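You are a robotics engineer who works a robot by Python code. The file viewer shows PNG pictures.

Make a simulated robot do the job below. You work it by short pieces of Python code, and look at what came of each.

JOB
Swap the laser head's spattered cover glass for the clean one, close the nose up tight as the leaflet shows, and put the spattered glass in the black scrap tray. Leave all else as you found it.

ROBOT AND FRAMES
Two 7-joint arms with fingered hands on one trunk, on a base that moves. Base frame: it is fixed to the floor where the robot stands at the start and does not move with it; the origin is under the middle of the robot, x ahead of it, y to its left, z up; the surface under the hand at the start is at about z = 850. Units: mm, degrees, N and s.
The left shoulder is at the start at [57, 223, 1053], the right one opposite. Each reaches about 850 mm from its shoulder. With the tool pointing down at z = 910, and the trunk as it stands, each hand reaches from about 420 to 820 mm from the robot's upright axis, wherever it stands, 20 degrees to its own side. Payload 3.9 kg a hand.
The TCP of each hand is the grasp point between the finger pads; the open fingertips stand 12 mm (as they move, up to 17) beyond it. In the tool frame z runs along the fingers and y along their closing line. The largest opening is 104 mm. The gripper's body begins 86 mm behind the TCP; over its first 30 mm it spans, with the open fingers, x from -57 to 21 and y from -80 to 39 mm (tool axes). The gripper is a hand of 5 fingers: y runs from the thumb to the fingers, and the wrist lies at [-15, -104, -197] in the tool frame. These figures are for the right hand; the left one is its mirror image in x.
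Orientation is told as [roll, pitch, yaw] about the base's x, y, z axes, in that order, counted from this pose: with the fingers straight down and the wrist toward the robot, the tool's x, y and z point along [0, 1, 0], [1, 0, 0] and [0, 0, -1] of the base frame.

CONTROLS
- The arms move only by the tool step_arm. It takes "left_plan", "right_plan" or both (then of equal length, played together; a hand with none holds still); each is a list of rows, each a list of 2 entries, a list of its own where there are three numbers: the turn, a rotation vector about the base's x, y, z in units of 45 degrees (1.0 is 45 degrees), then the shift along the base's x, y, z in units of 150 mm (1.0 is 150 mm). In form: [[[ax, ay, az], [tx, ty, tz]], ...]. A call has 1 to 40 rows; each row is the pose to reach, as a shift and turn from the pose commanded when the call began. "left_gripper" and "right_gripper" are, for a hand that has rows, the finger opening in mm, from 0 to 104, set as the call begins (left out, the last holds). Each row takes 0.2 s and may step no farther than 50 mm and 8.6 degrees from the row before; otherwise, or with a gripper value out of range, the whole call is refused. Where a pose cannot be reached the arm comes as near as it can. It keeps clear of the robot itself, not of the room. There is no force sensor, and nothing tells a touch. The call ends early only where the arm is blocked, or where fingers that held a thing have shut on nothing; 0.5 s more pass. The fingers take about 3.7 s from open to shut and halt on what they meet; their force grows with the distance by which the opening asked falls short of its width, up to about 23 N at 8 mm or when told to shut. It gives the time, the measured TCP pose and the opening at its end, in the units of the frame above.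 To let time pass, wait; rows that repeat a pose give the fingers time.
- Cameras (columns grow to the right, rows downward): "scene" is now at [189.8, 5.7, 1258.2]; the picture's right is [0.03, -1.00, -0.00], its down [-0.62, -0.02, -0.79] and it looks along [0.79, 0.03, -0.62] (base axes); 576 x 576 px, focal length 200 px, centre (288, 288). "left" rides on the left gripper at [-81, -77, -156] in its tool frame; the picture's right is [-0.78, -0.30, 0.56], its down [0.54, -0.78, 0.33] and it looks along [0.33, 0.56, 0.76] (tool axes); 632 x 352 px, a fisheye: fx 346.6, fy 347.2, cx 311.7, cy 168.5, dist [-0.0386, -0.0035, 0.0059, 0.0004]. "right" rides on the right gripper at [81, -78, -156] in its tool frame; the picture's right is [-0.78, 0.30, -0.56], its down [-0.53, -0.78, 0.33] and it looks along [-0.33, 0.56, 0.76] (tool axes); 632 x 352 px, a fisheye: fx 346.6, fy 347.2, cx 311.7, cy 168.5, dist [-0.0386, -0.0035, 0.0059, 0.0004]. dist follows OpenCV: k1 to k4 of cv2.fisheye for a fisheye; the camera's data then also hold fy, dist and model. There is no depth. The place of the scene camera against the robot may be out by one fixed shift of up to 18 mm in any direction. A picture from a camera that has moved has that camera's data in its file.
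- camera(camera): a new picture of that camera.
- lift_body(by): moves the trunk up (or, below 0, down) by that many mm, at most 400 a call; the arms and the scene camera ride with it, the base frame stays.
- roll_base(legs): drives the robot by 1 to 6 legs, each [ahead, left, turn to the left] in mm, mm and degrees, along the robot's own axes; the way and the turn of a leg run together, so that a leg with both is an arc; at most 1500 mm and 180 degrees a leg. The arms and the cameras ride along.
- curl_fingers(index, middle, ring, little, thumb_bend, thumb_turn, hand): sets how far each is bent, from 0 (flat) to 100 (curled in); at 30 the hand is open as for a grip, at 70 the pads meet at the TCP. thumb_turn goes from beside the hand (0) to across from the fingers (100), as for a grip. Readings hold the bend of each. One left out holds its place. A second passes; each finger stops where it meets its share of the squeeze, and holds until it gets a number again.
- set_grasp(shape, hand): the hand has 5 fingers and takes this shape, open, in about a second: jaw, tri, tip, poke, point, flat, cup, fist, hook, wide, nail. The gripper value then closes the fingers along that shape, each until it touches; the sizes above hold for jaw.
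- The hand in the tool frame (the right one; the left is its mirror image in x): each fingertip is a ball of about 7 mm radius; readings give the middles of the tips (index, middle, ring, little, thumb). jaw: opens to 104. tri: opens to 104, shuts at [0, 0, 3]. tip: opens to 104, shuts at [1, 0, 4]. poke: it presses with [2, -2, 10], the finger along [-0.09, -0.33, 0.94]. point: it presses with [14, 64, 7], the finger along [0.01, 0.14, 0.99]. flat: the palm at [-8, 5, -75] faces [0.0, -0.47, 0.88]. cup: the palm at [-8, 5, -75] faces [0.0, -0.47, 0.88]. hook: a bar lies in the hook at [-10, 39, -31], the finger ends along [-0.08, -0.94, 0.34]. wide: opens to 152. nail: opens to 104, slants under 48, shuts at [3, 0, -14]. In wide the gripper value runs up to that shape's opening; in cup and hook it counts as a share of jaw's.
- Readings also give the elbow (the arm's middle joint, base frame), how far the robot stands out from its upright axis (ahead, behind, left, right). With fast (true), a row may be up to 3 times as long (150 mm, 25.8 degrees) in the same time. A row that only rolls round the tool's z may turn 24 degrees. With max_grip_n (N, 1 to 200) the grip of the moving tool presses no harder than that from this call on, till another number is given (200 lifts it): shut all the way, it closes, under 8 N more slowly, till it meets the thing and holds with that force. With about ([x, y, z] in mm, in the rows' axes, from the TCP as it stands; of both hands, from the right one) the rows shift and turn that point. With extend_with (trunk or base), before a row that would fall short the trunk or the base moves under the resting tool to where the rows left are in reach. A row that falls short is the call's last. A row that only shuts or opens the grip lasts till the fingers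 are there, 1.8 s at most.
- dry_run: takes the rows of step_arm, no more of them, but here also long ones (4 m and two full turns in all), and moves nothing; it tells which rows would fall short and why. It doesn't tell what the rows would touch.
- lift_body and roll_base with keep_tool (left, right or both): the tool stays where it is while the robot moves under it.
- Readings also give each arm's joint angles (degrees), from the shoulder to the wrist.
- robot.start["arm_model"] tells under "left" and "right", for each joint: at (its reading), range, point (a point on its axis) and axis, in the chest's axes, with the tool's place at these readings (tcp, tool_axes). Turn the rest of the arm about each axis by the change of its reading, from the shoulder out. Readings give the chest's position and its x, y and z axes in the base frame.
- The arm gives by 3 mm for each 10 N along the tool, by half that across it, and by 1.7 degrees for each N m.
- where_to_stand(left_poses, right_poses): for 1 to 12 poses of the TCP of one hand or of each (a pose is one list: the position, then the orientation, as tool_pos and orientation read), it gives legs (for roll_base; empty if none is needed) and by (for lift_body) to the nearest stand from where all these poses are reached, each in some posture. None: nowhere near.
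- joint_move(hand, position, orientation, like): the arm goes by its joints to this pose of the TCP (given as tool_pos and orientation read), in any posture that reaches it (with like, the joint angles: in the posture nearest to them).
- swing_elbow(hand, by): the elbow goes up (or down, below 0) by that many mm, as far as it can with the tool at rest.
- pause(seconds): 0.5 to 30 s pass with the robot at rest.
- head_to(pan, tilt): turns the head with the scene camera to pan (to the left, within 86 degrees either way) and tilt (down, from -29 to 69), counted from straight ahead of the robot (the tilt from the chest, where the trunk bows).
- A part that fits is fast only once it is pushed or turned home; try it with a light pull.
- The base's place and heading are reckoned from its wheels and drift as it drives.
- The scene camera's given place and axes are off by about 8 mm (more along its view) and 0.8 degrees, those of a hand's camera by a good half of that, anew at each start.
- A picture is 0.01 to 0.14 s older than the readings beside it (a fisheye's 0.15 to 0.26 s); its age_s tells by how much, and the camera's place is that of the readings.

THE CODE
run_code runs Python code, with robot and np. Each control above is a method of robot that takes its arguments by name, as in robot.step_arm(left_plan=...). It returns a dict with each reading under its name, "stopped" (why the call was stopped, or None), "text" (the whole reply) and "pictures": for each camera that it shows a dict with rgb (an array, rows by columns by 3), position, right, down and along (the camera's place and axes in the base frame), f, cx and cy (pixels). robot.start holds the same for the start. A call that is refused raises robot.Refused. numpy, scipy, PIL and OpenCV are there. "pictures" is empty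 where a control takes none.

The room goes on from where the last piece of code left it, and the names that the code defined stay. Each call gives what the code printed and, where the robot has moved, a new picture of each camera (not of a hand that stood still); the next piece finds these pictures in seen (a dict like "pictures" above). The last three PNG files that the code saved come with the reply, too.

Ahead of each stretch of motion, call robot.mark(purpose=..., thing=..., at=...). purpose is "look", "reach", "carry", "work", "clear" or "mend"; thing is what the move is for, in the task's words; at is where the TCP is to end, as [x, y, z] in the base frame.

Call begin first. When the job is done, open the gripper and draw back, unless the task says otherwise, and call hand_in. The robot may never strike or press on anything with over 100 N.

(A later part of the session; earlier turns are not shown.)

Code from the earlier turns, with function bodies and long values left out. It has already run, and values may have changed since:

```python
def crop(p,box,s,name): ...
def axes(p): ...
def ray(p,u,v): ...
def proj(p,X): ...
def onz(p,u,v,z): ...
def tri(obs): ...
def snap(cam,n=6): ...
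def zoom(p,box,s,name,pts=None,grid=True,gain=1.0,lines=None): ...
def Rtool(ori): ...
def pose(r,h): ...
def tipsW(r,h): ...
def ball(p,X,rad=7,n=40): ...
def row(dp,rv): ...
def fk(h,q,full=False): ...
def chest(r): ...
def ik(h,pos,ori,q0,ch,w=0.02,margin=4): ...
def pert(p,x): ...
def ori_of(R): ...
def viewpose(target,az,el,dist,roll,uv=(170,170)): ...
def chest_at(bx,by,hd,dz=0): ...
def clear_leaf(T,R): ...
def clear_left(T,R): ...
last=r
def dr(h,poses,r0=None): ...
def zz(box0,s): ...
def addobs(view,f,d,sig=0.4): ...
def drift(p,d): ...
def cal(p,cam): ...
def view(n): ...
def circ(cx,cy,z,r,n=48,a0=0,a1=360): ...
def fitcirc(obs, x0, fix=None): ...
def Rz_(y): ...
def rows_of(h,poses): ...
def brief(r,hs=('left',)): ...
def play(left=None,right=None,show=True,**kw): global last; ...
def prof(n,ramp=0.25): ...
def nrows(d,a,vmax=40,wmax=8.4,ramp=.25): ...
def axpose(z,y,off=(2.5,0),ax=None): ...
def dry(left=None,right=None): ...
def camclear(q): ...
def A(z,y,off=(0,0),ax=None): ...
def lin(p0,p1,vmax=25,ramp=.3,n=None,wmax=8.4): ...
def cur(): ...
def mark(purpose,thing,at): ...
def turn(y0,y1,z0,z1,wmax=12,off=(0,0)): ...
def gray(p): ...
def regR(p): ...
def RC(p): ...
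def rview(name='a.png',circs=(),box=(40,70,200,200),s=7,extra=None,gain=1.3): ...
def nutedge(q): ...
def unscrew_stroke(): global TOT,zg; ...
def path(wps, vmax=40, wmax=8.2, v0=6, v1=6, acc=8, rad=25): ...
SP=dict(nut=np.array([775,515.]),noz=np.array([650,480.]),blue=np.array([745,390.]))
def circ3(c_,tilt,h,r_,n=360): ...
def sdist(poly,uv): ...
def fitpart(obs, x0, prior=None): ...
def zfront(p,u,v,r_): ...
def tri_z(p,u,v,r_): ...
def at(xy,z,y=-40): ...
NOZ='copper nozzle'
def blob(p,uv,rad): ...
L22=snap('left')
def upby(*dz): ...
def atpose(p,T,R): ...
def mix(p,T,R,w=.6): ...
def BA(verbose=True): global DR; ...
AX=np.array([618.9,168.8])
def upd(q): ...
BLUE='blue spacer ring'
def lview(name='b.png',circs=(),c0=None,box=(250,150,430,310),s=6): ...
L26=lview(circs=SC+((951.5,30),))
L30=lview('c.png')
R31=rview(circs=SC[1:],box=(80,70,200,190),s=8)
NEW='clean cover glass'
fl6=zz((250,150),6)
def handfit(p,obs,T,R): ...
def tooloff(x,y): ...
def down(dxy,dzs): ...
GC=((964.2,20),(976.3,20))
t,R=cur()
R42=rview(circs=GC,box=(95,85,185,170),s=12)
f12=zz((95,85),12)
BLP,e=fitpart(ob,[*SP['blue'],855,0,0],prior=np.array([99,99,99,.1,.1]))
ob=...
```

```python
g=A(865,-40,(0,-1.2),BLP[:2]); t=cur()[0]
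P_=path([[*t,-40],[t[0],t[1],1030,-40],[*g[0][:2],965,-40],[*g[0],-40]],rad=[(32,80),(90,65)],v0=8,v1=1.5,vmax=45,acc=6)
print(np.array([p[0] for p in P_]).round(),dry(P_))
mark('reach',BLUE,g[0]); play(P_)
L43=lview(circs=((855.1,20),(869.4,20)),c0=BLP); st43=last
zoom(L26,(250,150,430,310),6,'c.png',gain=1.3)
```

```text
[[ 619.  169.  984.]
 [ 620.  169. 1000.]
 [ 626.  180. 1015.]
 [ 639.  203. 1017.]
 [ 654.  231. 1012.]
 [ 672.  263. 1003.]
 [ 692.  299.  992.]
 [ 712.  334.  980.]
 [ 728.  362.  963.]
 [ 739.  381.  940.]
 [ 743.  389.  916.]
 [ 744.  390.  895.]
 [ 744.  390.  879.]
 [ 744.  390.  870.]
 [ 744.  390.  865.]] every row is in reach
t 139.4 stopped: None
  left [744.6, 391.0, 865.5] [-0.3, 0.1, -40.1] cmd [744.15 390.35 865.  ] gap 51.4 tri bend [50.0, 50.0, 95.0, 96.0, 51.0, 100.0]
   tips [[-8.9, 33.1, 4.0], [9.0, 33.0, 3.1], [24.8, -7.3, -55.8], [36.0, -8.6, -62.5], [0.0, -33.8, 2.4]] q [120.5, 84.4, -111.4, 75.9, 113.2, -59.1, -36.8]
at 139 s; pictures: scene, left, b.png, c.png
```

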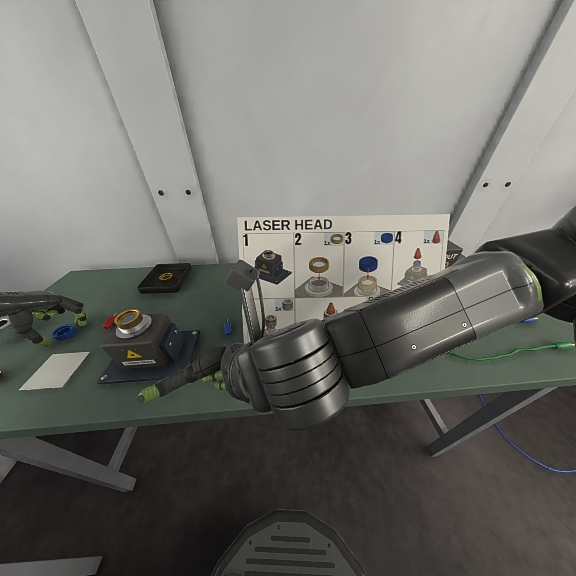

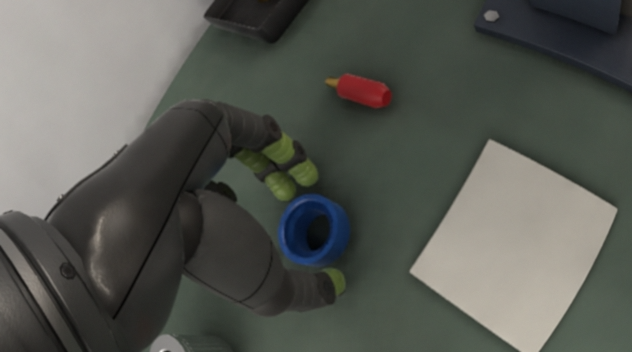

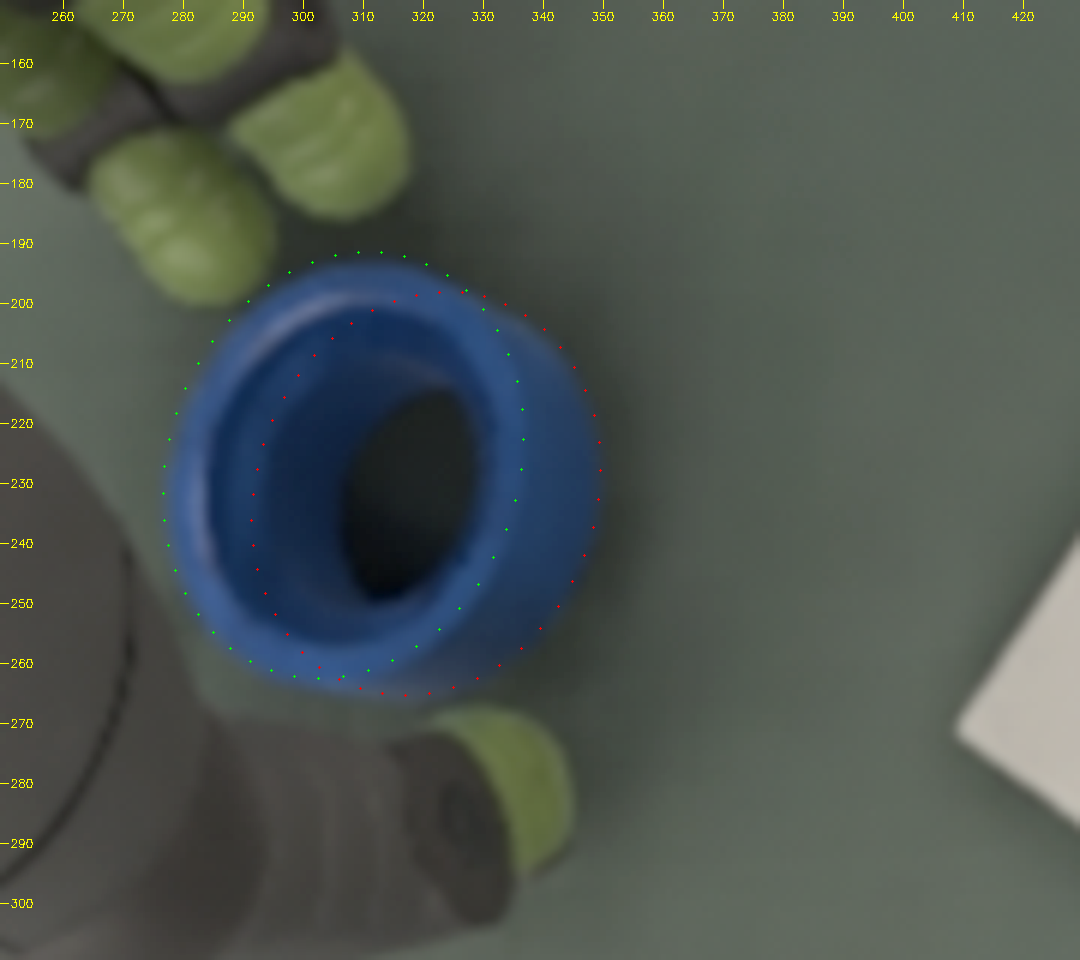

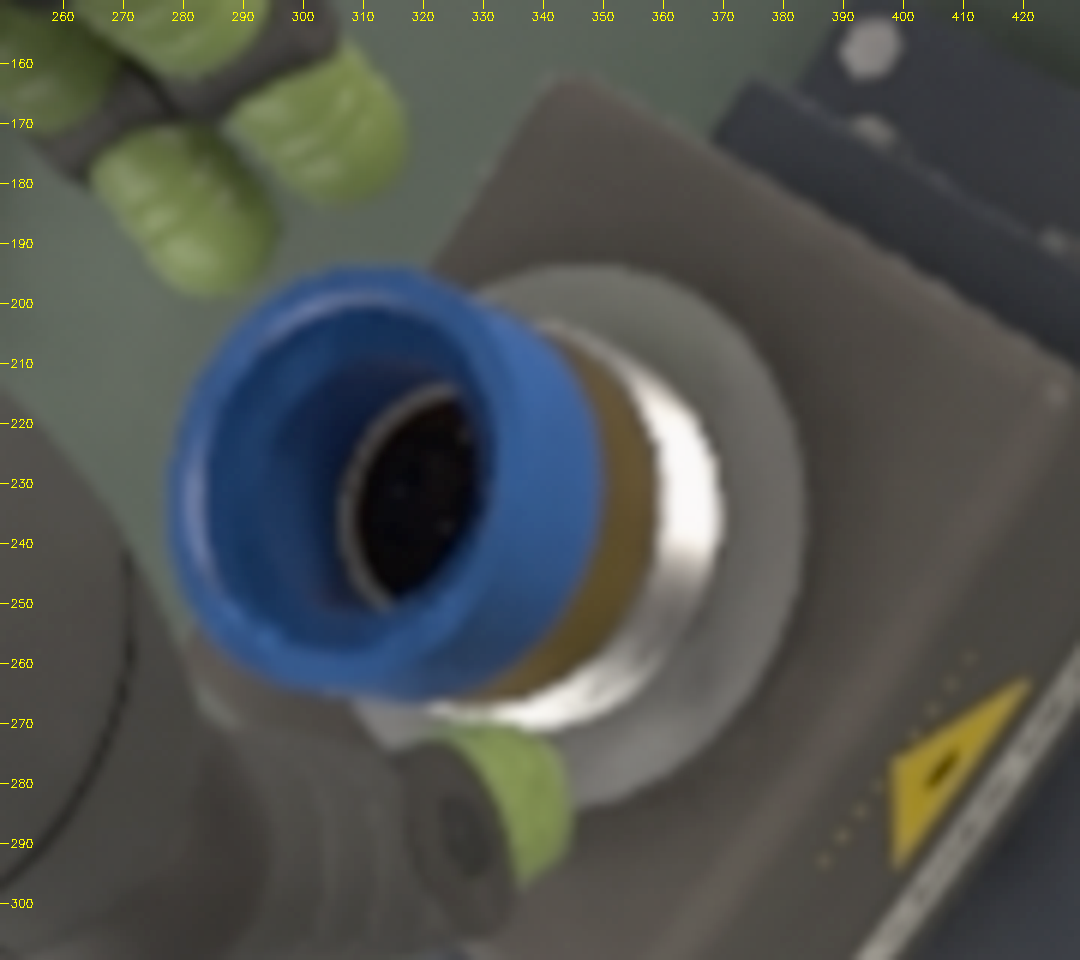

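```python
play([cur()],left_gripper=0,max_grip_n=8)
assert 28<last['left_finger_gap']<40
g=at([619.5,169.0],997.5); t=cur()[0]
P_=path([[*t,-40],[t[0],t[1],1005,-40],[*g[0][:2],1042,-40],[*g[0],-40]],rad=[(100,90),(80,30)],v0=4,v1=2,vmax=40,acc=6)
print(dry(P_)); mark('carry',BLUE,[*g[0][:2],987]); play(P_)
BC=((987,20),(1001.3,20))
R44=rview(circs=((976.3,20),)+BC,box=(85,85,175,170),s=12); L44=lview(circs=BC+((976.3,20),(951.5,30),),box=(265,175,395,295),s=8); st44=last
```

```text
t 141.0 stopped: None
  left [744.5, 391.0, 865.8] [-0.3, 0.0, -40.1] cmd [744.15 390.35 865.  ] gap 31.1 tri bend [57.0, 57.0, 98.0, 99.0, 58.0, 100.0]
   tips [[-9.1, 23.8, 3.8], [8.9, 23.2, 4.1], [25.2, -7.4, -60.6], [35.8, -6.8, -65.6], [0.7, -25.0, 2.9]] q [120.5, 84.5, -111.3, 75.9, 113.2, -59.1, -36.7]
every row is in reach
t 144.7 stopped: None
  left [619.3, 169.4, 997.1] [-0.3, 0.0, -40.1] cmd [619.5 169.  997.5] gap 30.9 tri bend [57.0, 58.0, 100.0, 100.0, 58.0, 100.0]
   tips [[-9.1, 23.8, 3.8], [8.9, 23.2, 4.1], [25.4, -4.7, -66.4], [35.8, -6.3, -70.3], [0.7, -25.0, 2.9]] q [137.2, 78.9, -103.1, 118.6, 96.0, -72.5, 19.7]
at 145 s; pictures: scene, left, a.png, b.png
```

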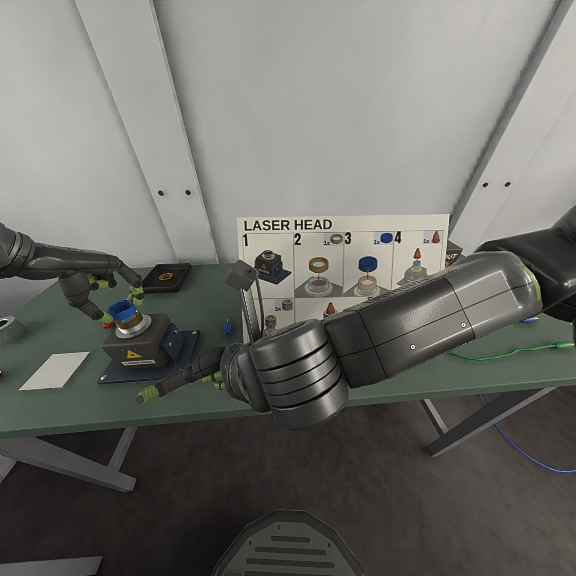

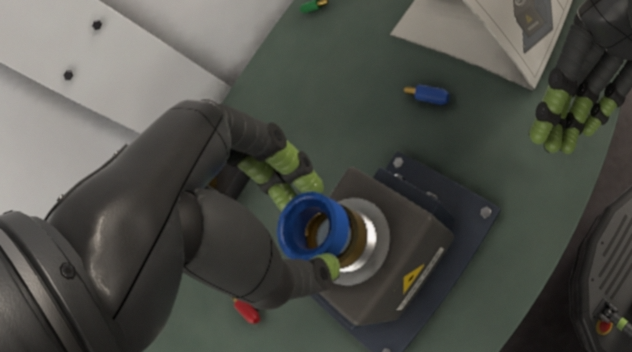

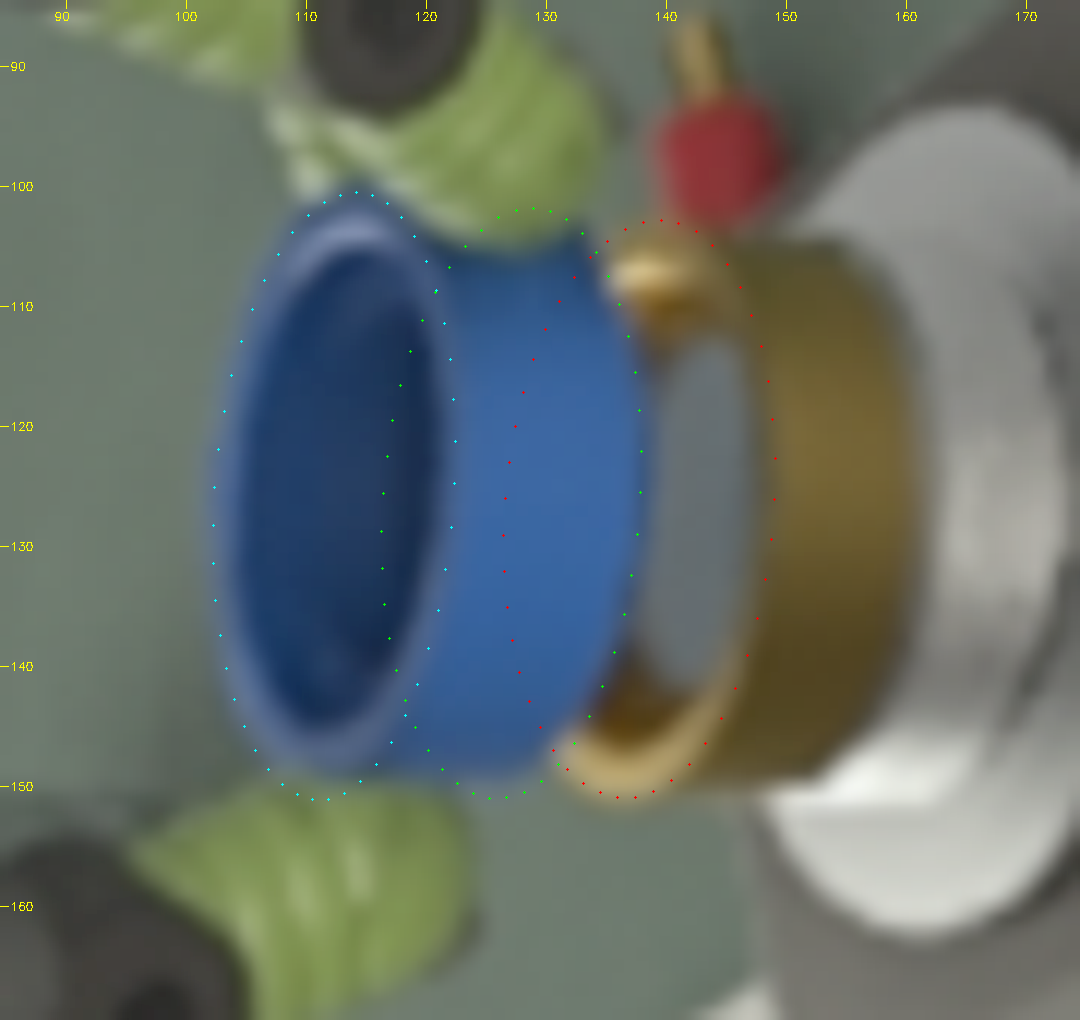

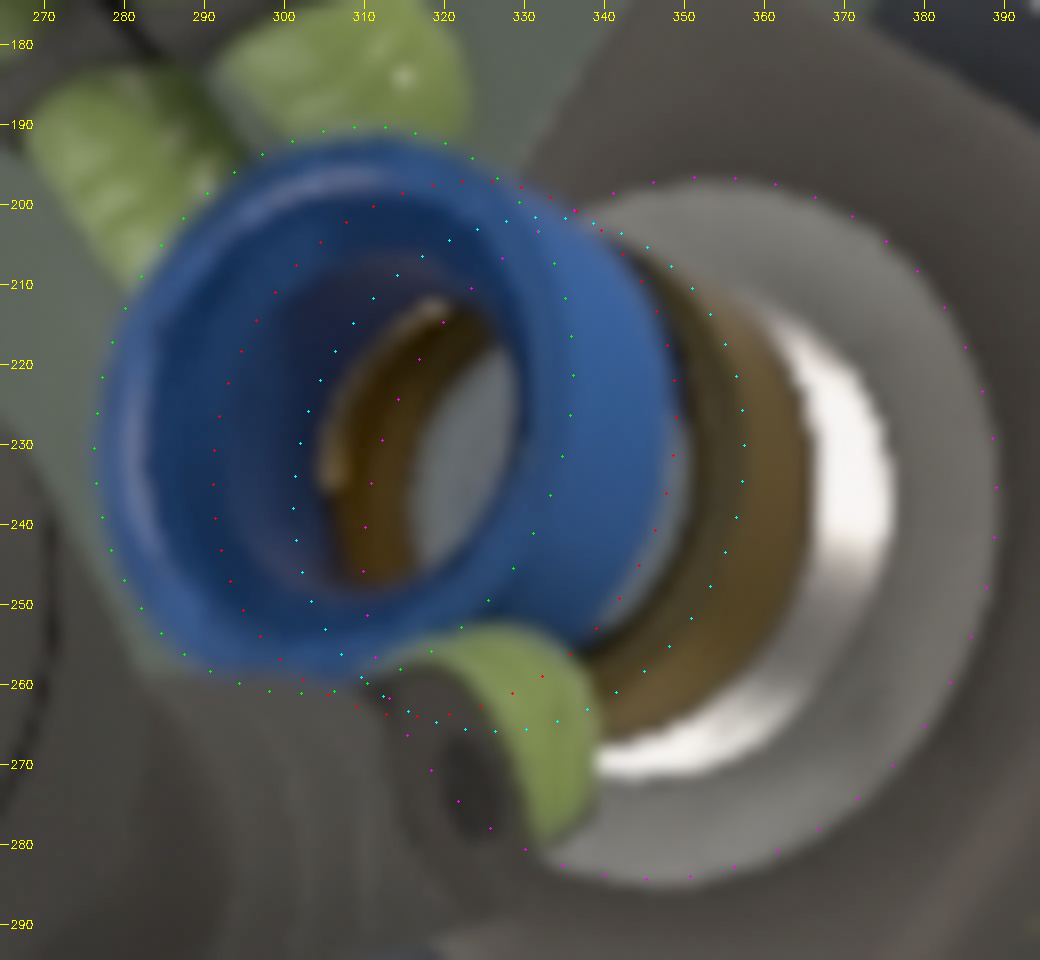

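```python
play(down(tooloff(0,-.6),(2,4.5,7,9,10.6)))
BC=((976.3,20),(990.6,20))
R45=rview(circs=BC+((964.2,20),),box=(95,85,185,170),s=12); L45=lview(circs=BC+((951.5,30),),box=(265,175,395,295),s=8); st45=last
```

```text
t 146.0 stopped: None
  left [620.0, 168.2, 987.6] [-0.4, 0.0, -40.1] cmd [619.04 169.39 986.9 ] gap 30.9 tri bend [57.0, 58.0, 100.0, 100.0, 58.0, 100.0]
   tips [[-9.1, 23.8, 3.8], [8.9, 23.2, 4.1], [25.4, -4.7, -66.4], [35.8, -6.3, -70.3], [0.7, -25.0, 2.9]] q [135.9, 79.7, -103.5, 119.2, 95.0, -71.2, 19.6]
at 146 s; pictures: scene, left, a.png, b.png
```

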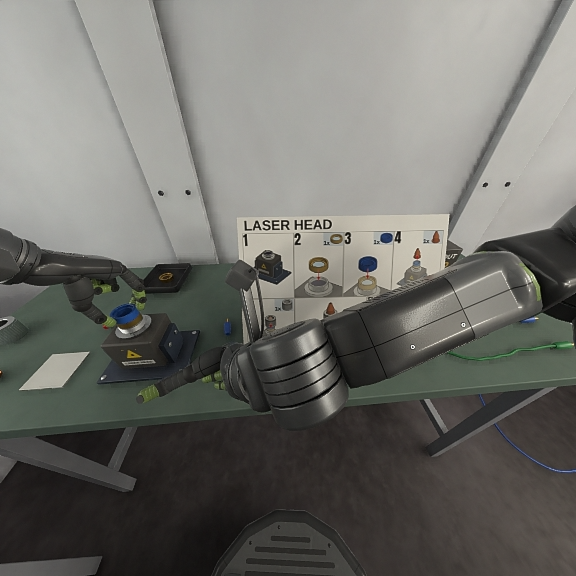

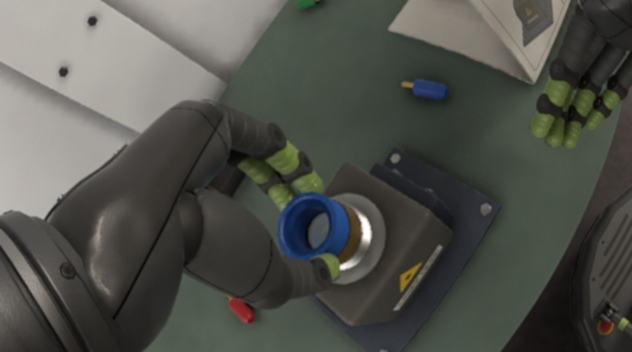

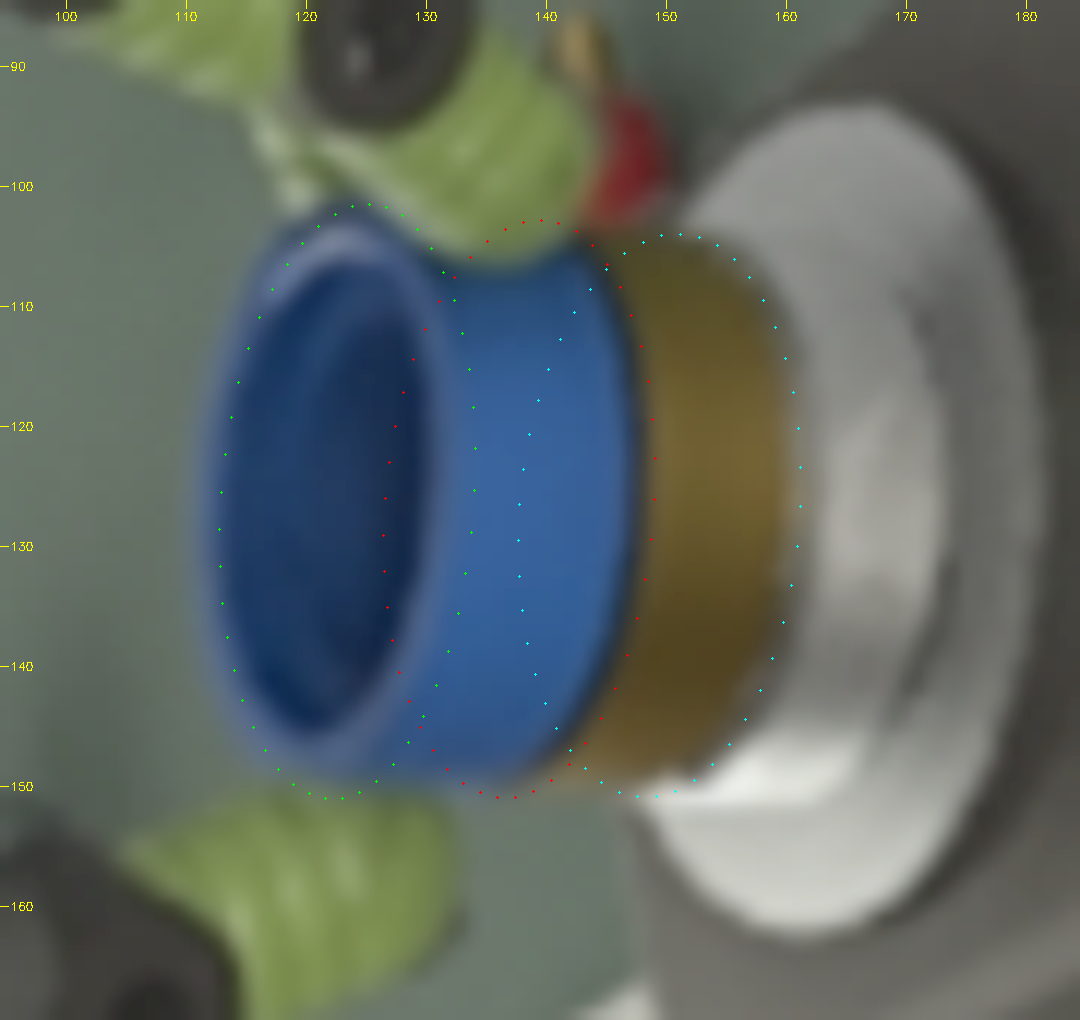

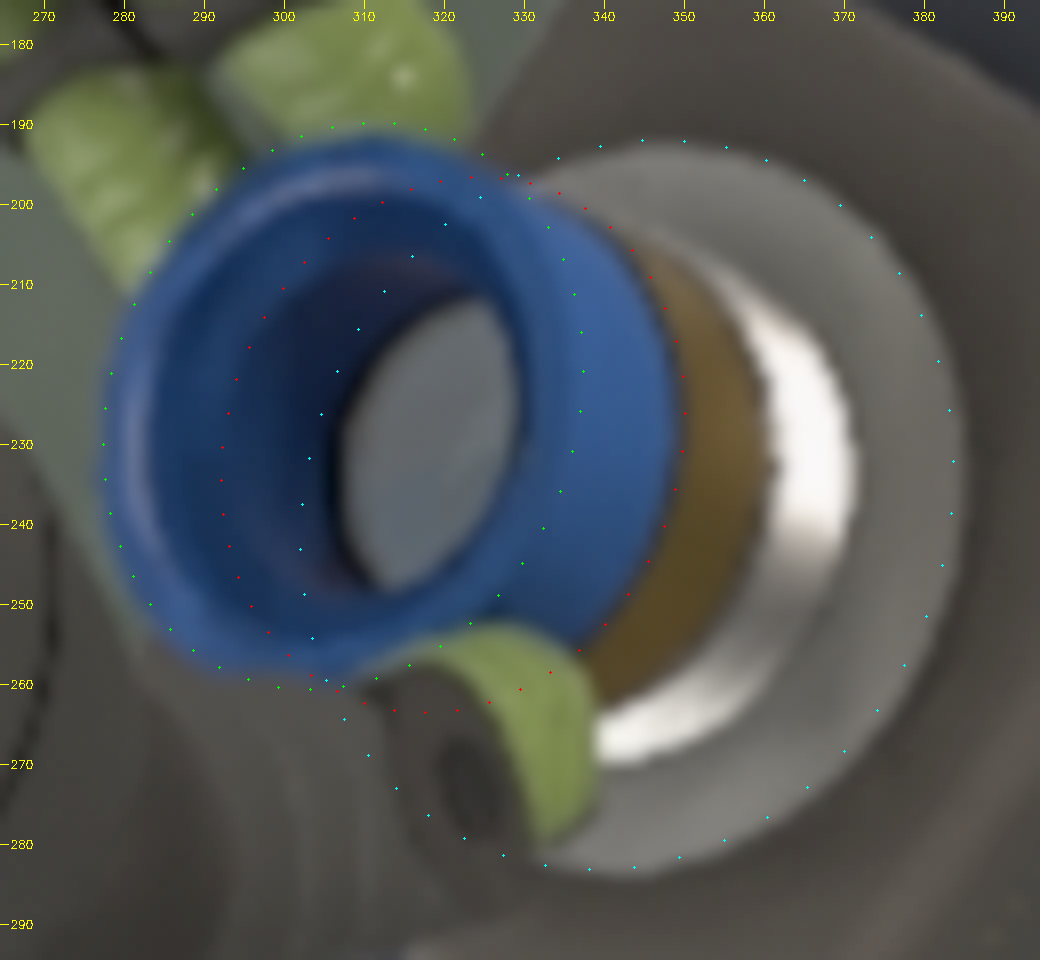

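```python
play(down((0,0),(1.6,)),show=False)
R46=rview('c.png',circs=BC+((964.2,20),),box=(95,85,185,170),s=12)
mark('clear',BLUE,cur()[0]+[0,0,40])
play([cur()],left_gripper=52)
R47=rview(circs=BC+((964.2,20),),box=(95,85,185,170),s=12); L47=lview(circs=BC+((951.5,30),),box=(265,175,395,295),s=8); st47=last
```

```text
t 148.1 stopped: None
  left [619.0, 168.7, 985.8] [-0.3, 0.0, -40.1] cmd [619.04 169.39 985.3 ] gap 52.3 tri bend [50.0, 50.0, 95.0, 97.0, 51.0, 100.0]
   tips [[-9.0, 33.2, 3.8], [8.8, 33.2, 4.7], [25.1, -7.3, -55.1], [37.2, -8.1, -62.2], [-0.4, -33.5, 2.8]] q [135.7, 79.8, -103.6, 119.4, 94.7, -71.0, 19.7]
at 148 s; pictures: scene, left, c.png, a.png, b.png
```

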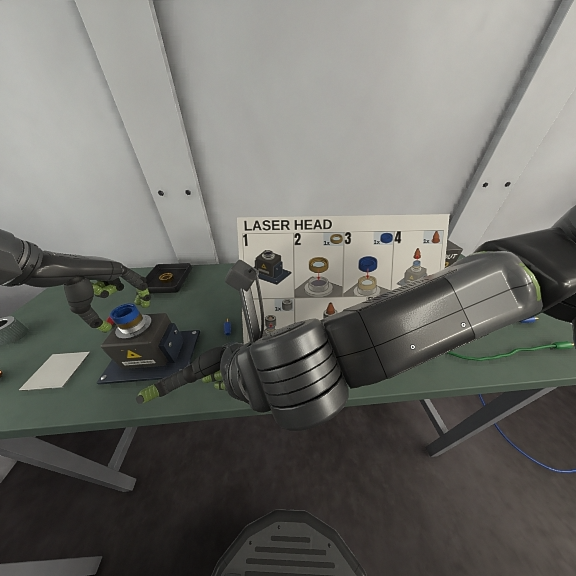

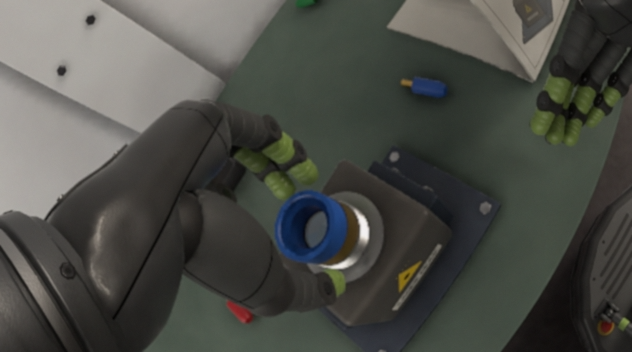

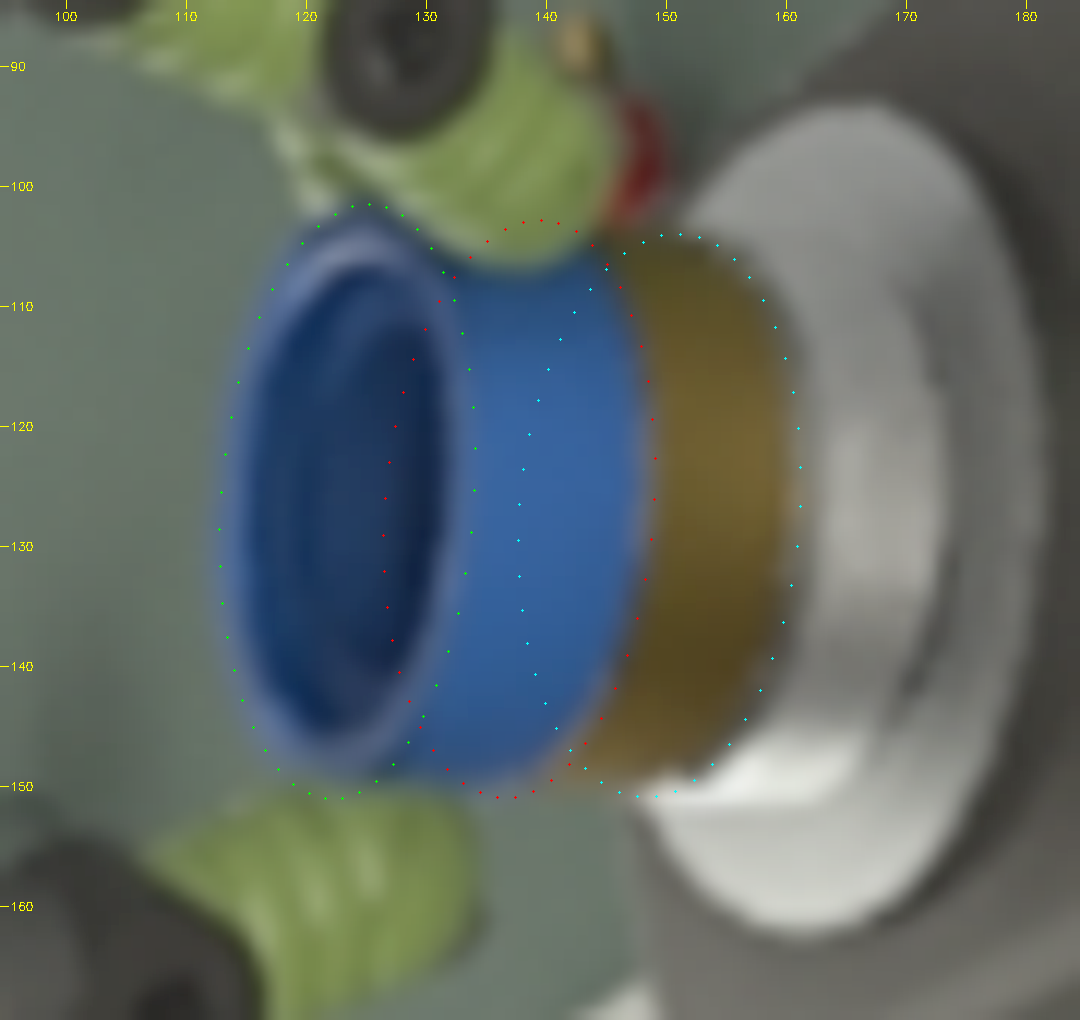

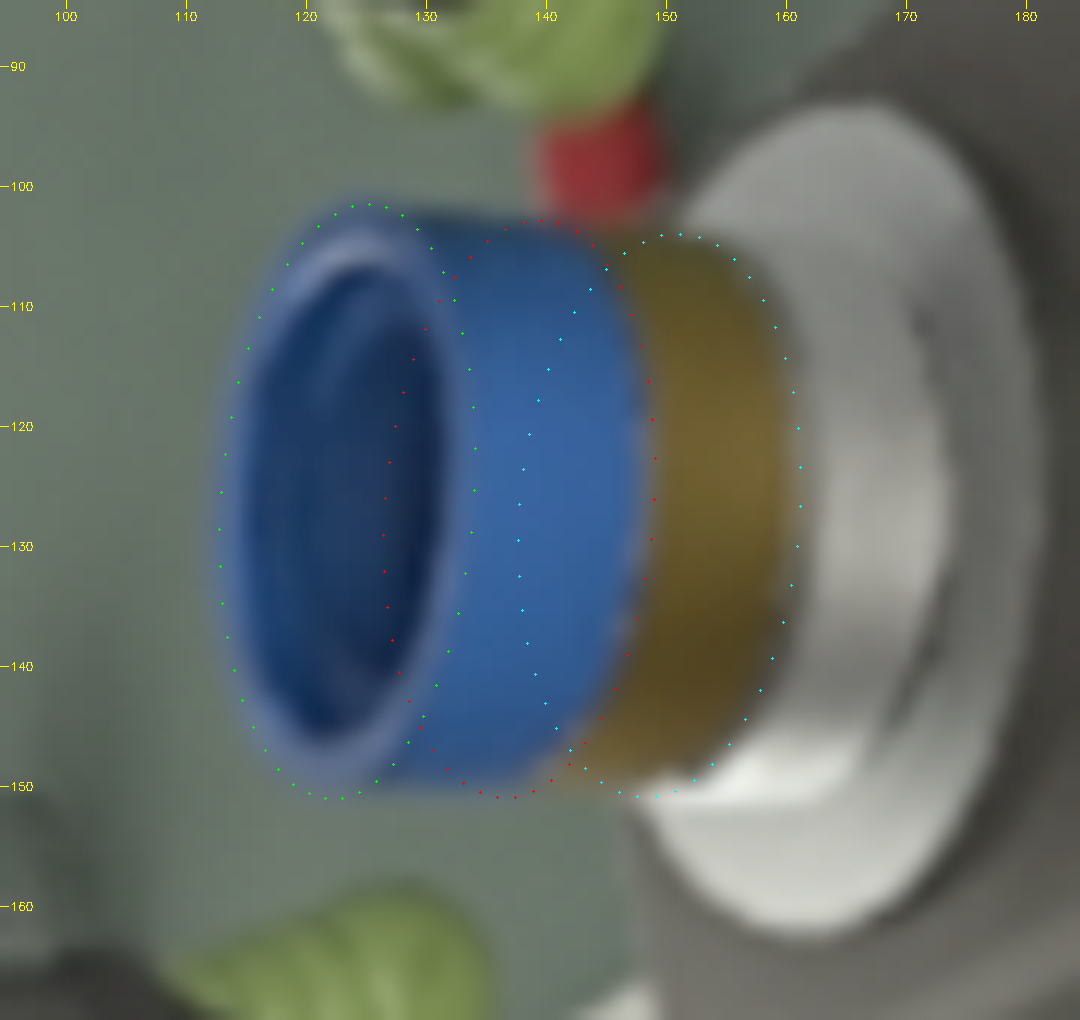

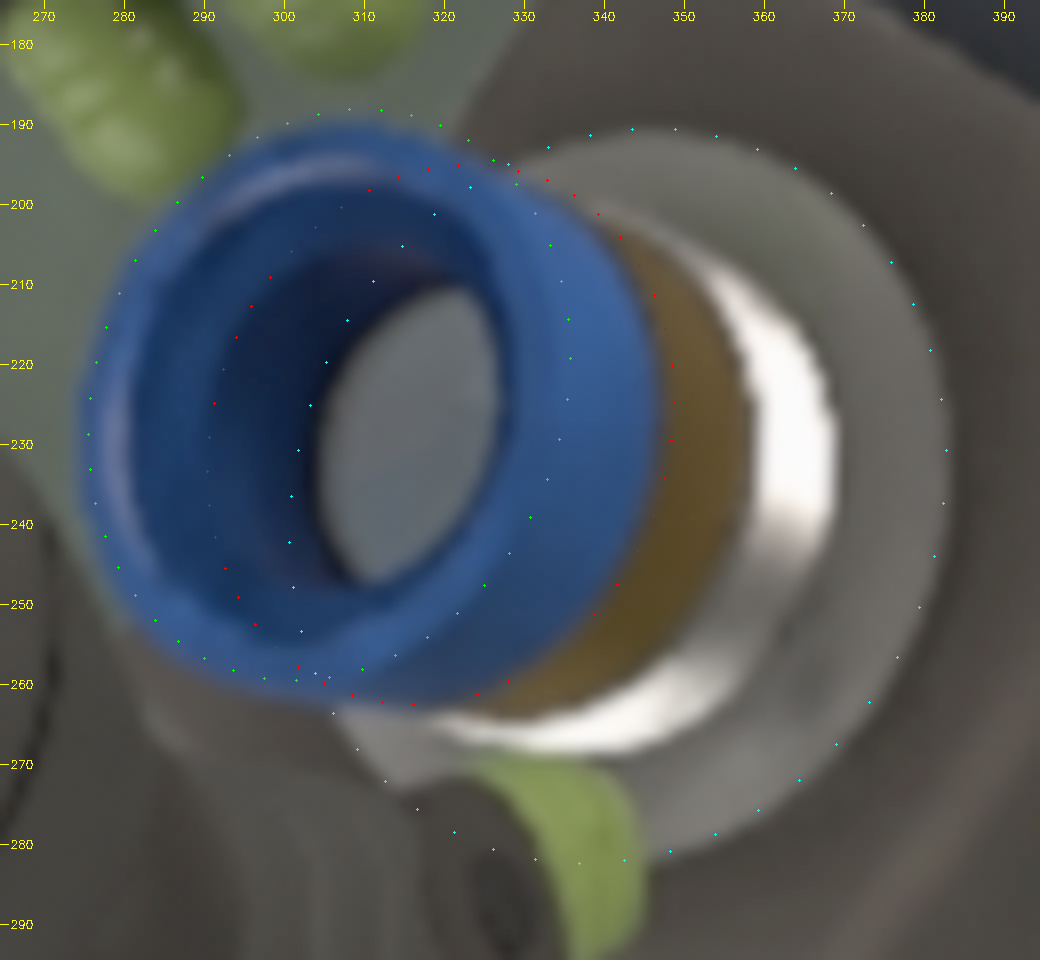

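```python
g=A(872.6,-40,(0,-1.0),[649.8,481.1]); t=cur()[0]
P_=path([[*t,-40],[t[0],t[1],1042,-40],[*g[0][:2],985,-40],[*g[0],-40]],rad=[(32,80),(100,55)],v0=8,v1=1.5,vmax=45,acc=6)
print(np.array([p[0] for p in P_]).round(),dry(P_))
mark('reach',NOZ,g[0]); play(P_[:-4],show=False); play(P_[-4:],left_gripper=42)
L48=lview(circs=((855,20),(858,20),(907.3,2.8)),c0=[649.8,481.1]); st48=last
zoom(L22,(250,150,430,310),6,'c.png',gain=1.3)
```

```text
[[ 619.  169.  996.]
 [ 619.  170. 1013.]
 [ 620.  184. 1029.]
 [ 623.  212. 1032.]
 [ 627.  245. 1028.]
 [ 631.  285. 1021.]
 [ 635.  328. 1013.]
 [ 640.  372. 1005.]
 [ 644.  415.  995.]
 [ 648.  451.  979.]
 [ 650.  474.  955.]
 [ 651.  480.  927.]
 [ 651.  480.  905.]
 [ 651.  480.  888.]
 [ 651.  480.  878.]
 [ 651.  480.  873.]] every row is in reach
t 152.3 stopped: None
  left [651.0, 482.3, 873.0] [-0.3, 0.0, -40.1] cmd [650.57 480.46 872.6 ] gap 41.7 tri bend [53.0, 54.0, 95.0, 96.0, 53.0, 100.0]
   tips [[-9.1, 28.0, 4.5], [9.0, 27.9, 4.1], [25.1, -7.3, -55.1], [36.7, -8.1, -61.4], [-0.1, -29.4, 2.9]] q [135.8, 103.4, -112.0, 81.8, 105.3, -74.9, -43.8]
at 152 s; pictures: scene, left, b.png, c.png
```

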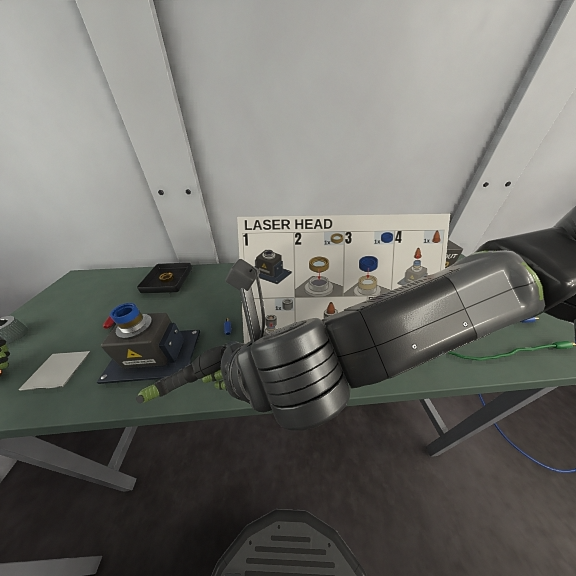

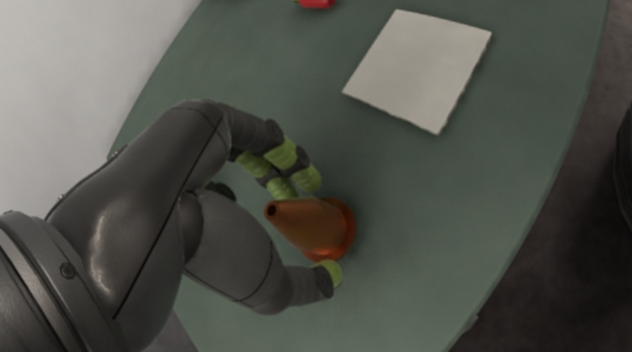

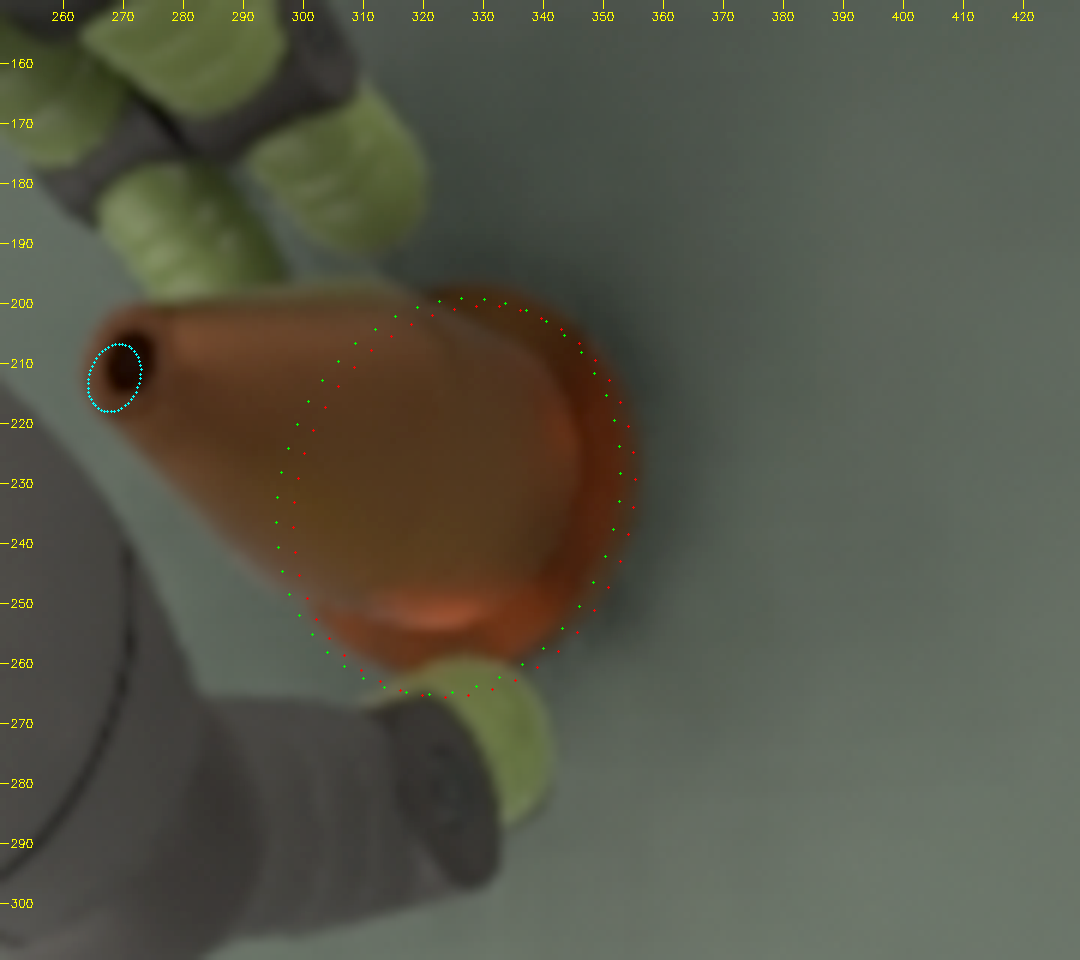

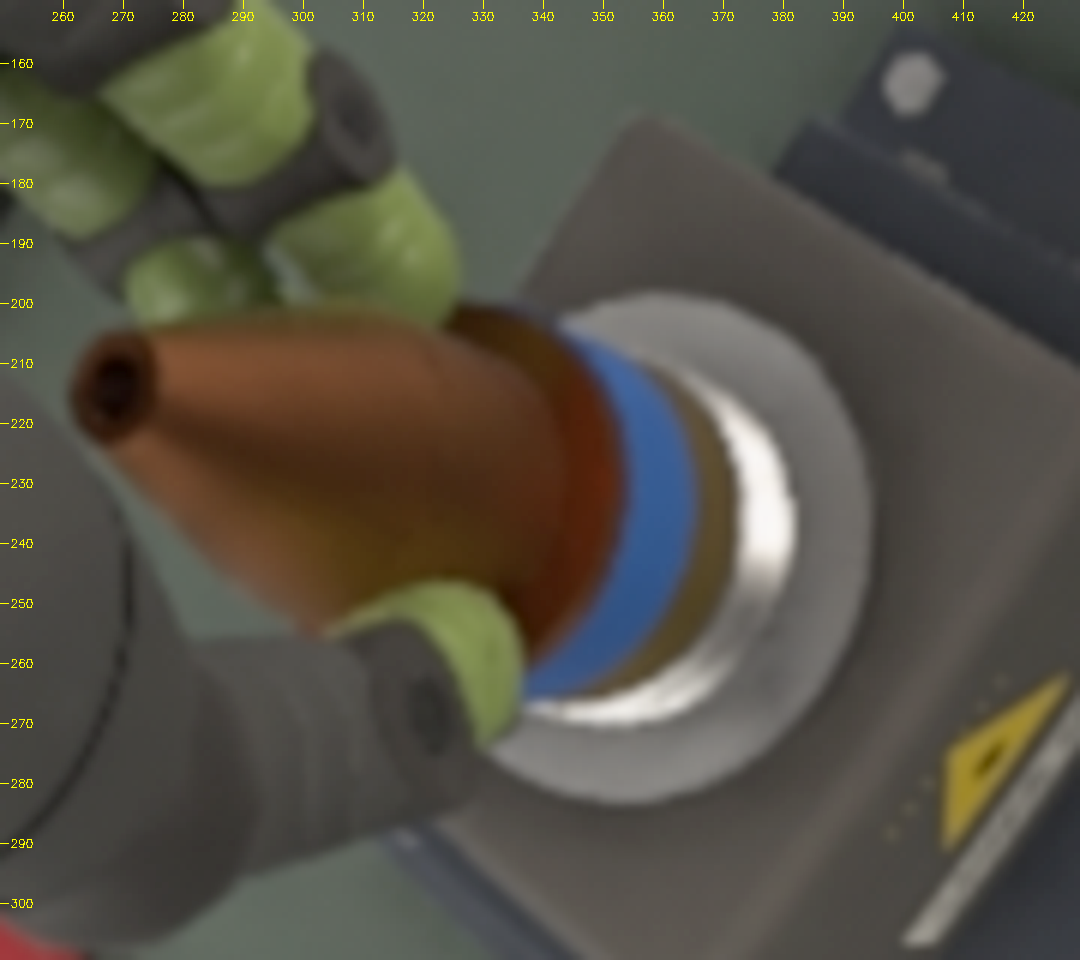

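```python
t,R=cur(); play([(t+tooloff(-1.4,1.2),R)],show=False)
play([cur()],left_gripper=0,max_grip_n=8)
L49=lview('c.png'); assert 19<last['left_finger_gap']<30
g=at([619.2,168.6],1019); t=cur()[0]
P_=path([[*t,-40],[t[0],t[1],1010,-40],[*g[0][:2],1065,-40],[*g[0],-40]],rad=[(100,100),(90,30)],v0=4,v1=2,vmax=40,acc=6)
print(dry(P_)); mark('carry',NOZ,[*g[0][:2],1008]); play(P_)
ZC=((1001,20),(1004,20),(1053.5,4.5))
R50=rview(circs=((990.6,20),)+ZC,box=(45,85,165,170),s=9); L50=lview(circs=ZC+((976.3,20),(951.5,30),),box=(255,175,405,295),s=7); st50=last
```

```text
t 154.6 stopped: None
  left [650.2, 479.7, 872.2] [-0.3, 0.0, -40.1] cmd [650.59 478.61 872.6 ] gap 24.0 tri bend [62.0, 62.0, 99.0, 100.0, 60.0, 100.0]
   tips [[-9.4, 17.4, 3.7], [9.2, 17.4, 2.7], [23.7, -6.9, -60.8], [36.2, -7.7, -66.4], [0.2, -20.4, 2.6]] q [138.3, 103.7, -113.6, 82.2, 104.3, -75.5, -43.1]
every row is in reach
t 158.4 stopped: None
  left [619.4, 169.4, 1019.6] [-0.3, 0.1, -40.1] cmd [ 619.2  168.6 1019. ] gap 22.8 tri bend [63.0, 62.0, 100.0, 100.0, 61.0, 100.0]
   tips [[-8.5, 17.2, 3.2], [8.5, 18.2, 3.6], [24.5, -5.1, -66.3], [37.1, -5.0, -70.5], [0.1, -20.8, 2.7]] q [138.7, 77.5, -101.1, 116.5, 98.2, -75.3, 19.3]
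at 158 s; pictures: scene, left, c.png, a.png, b.png
```

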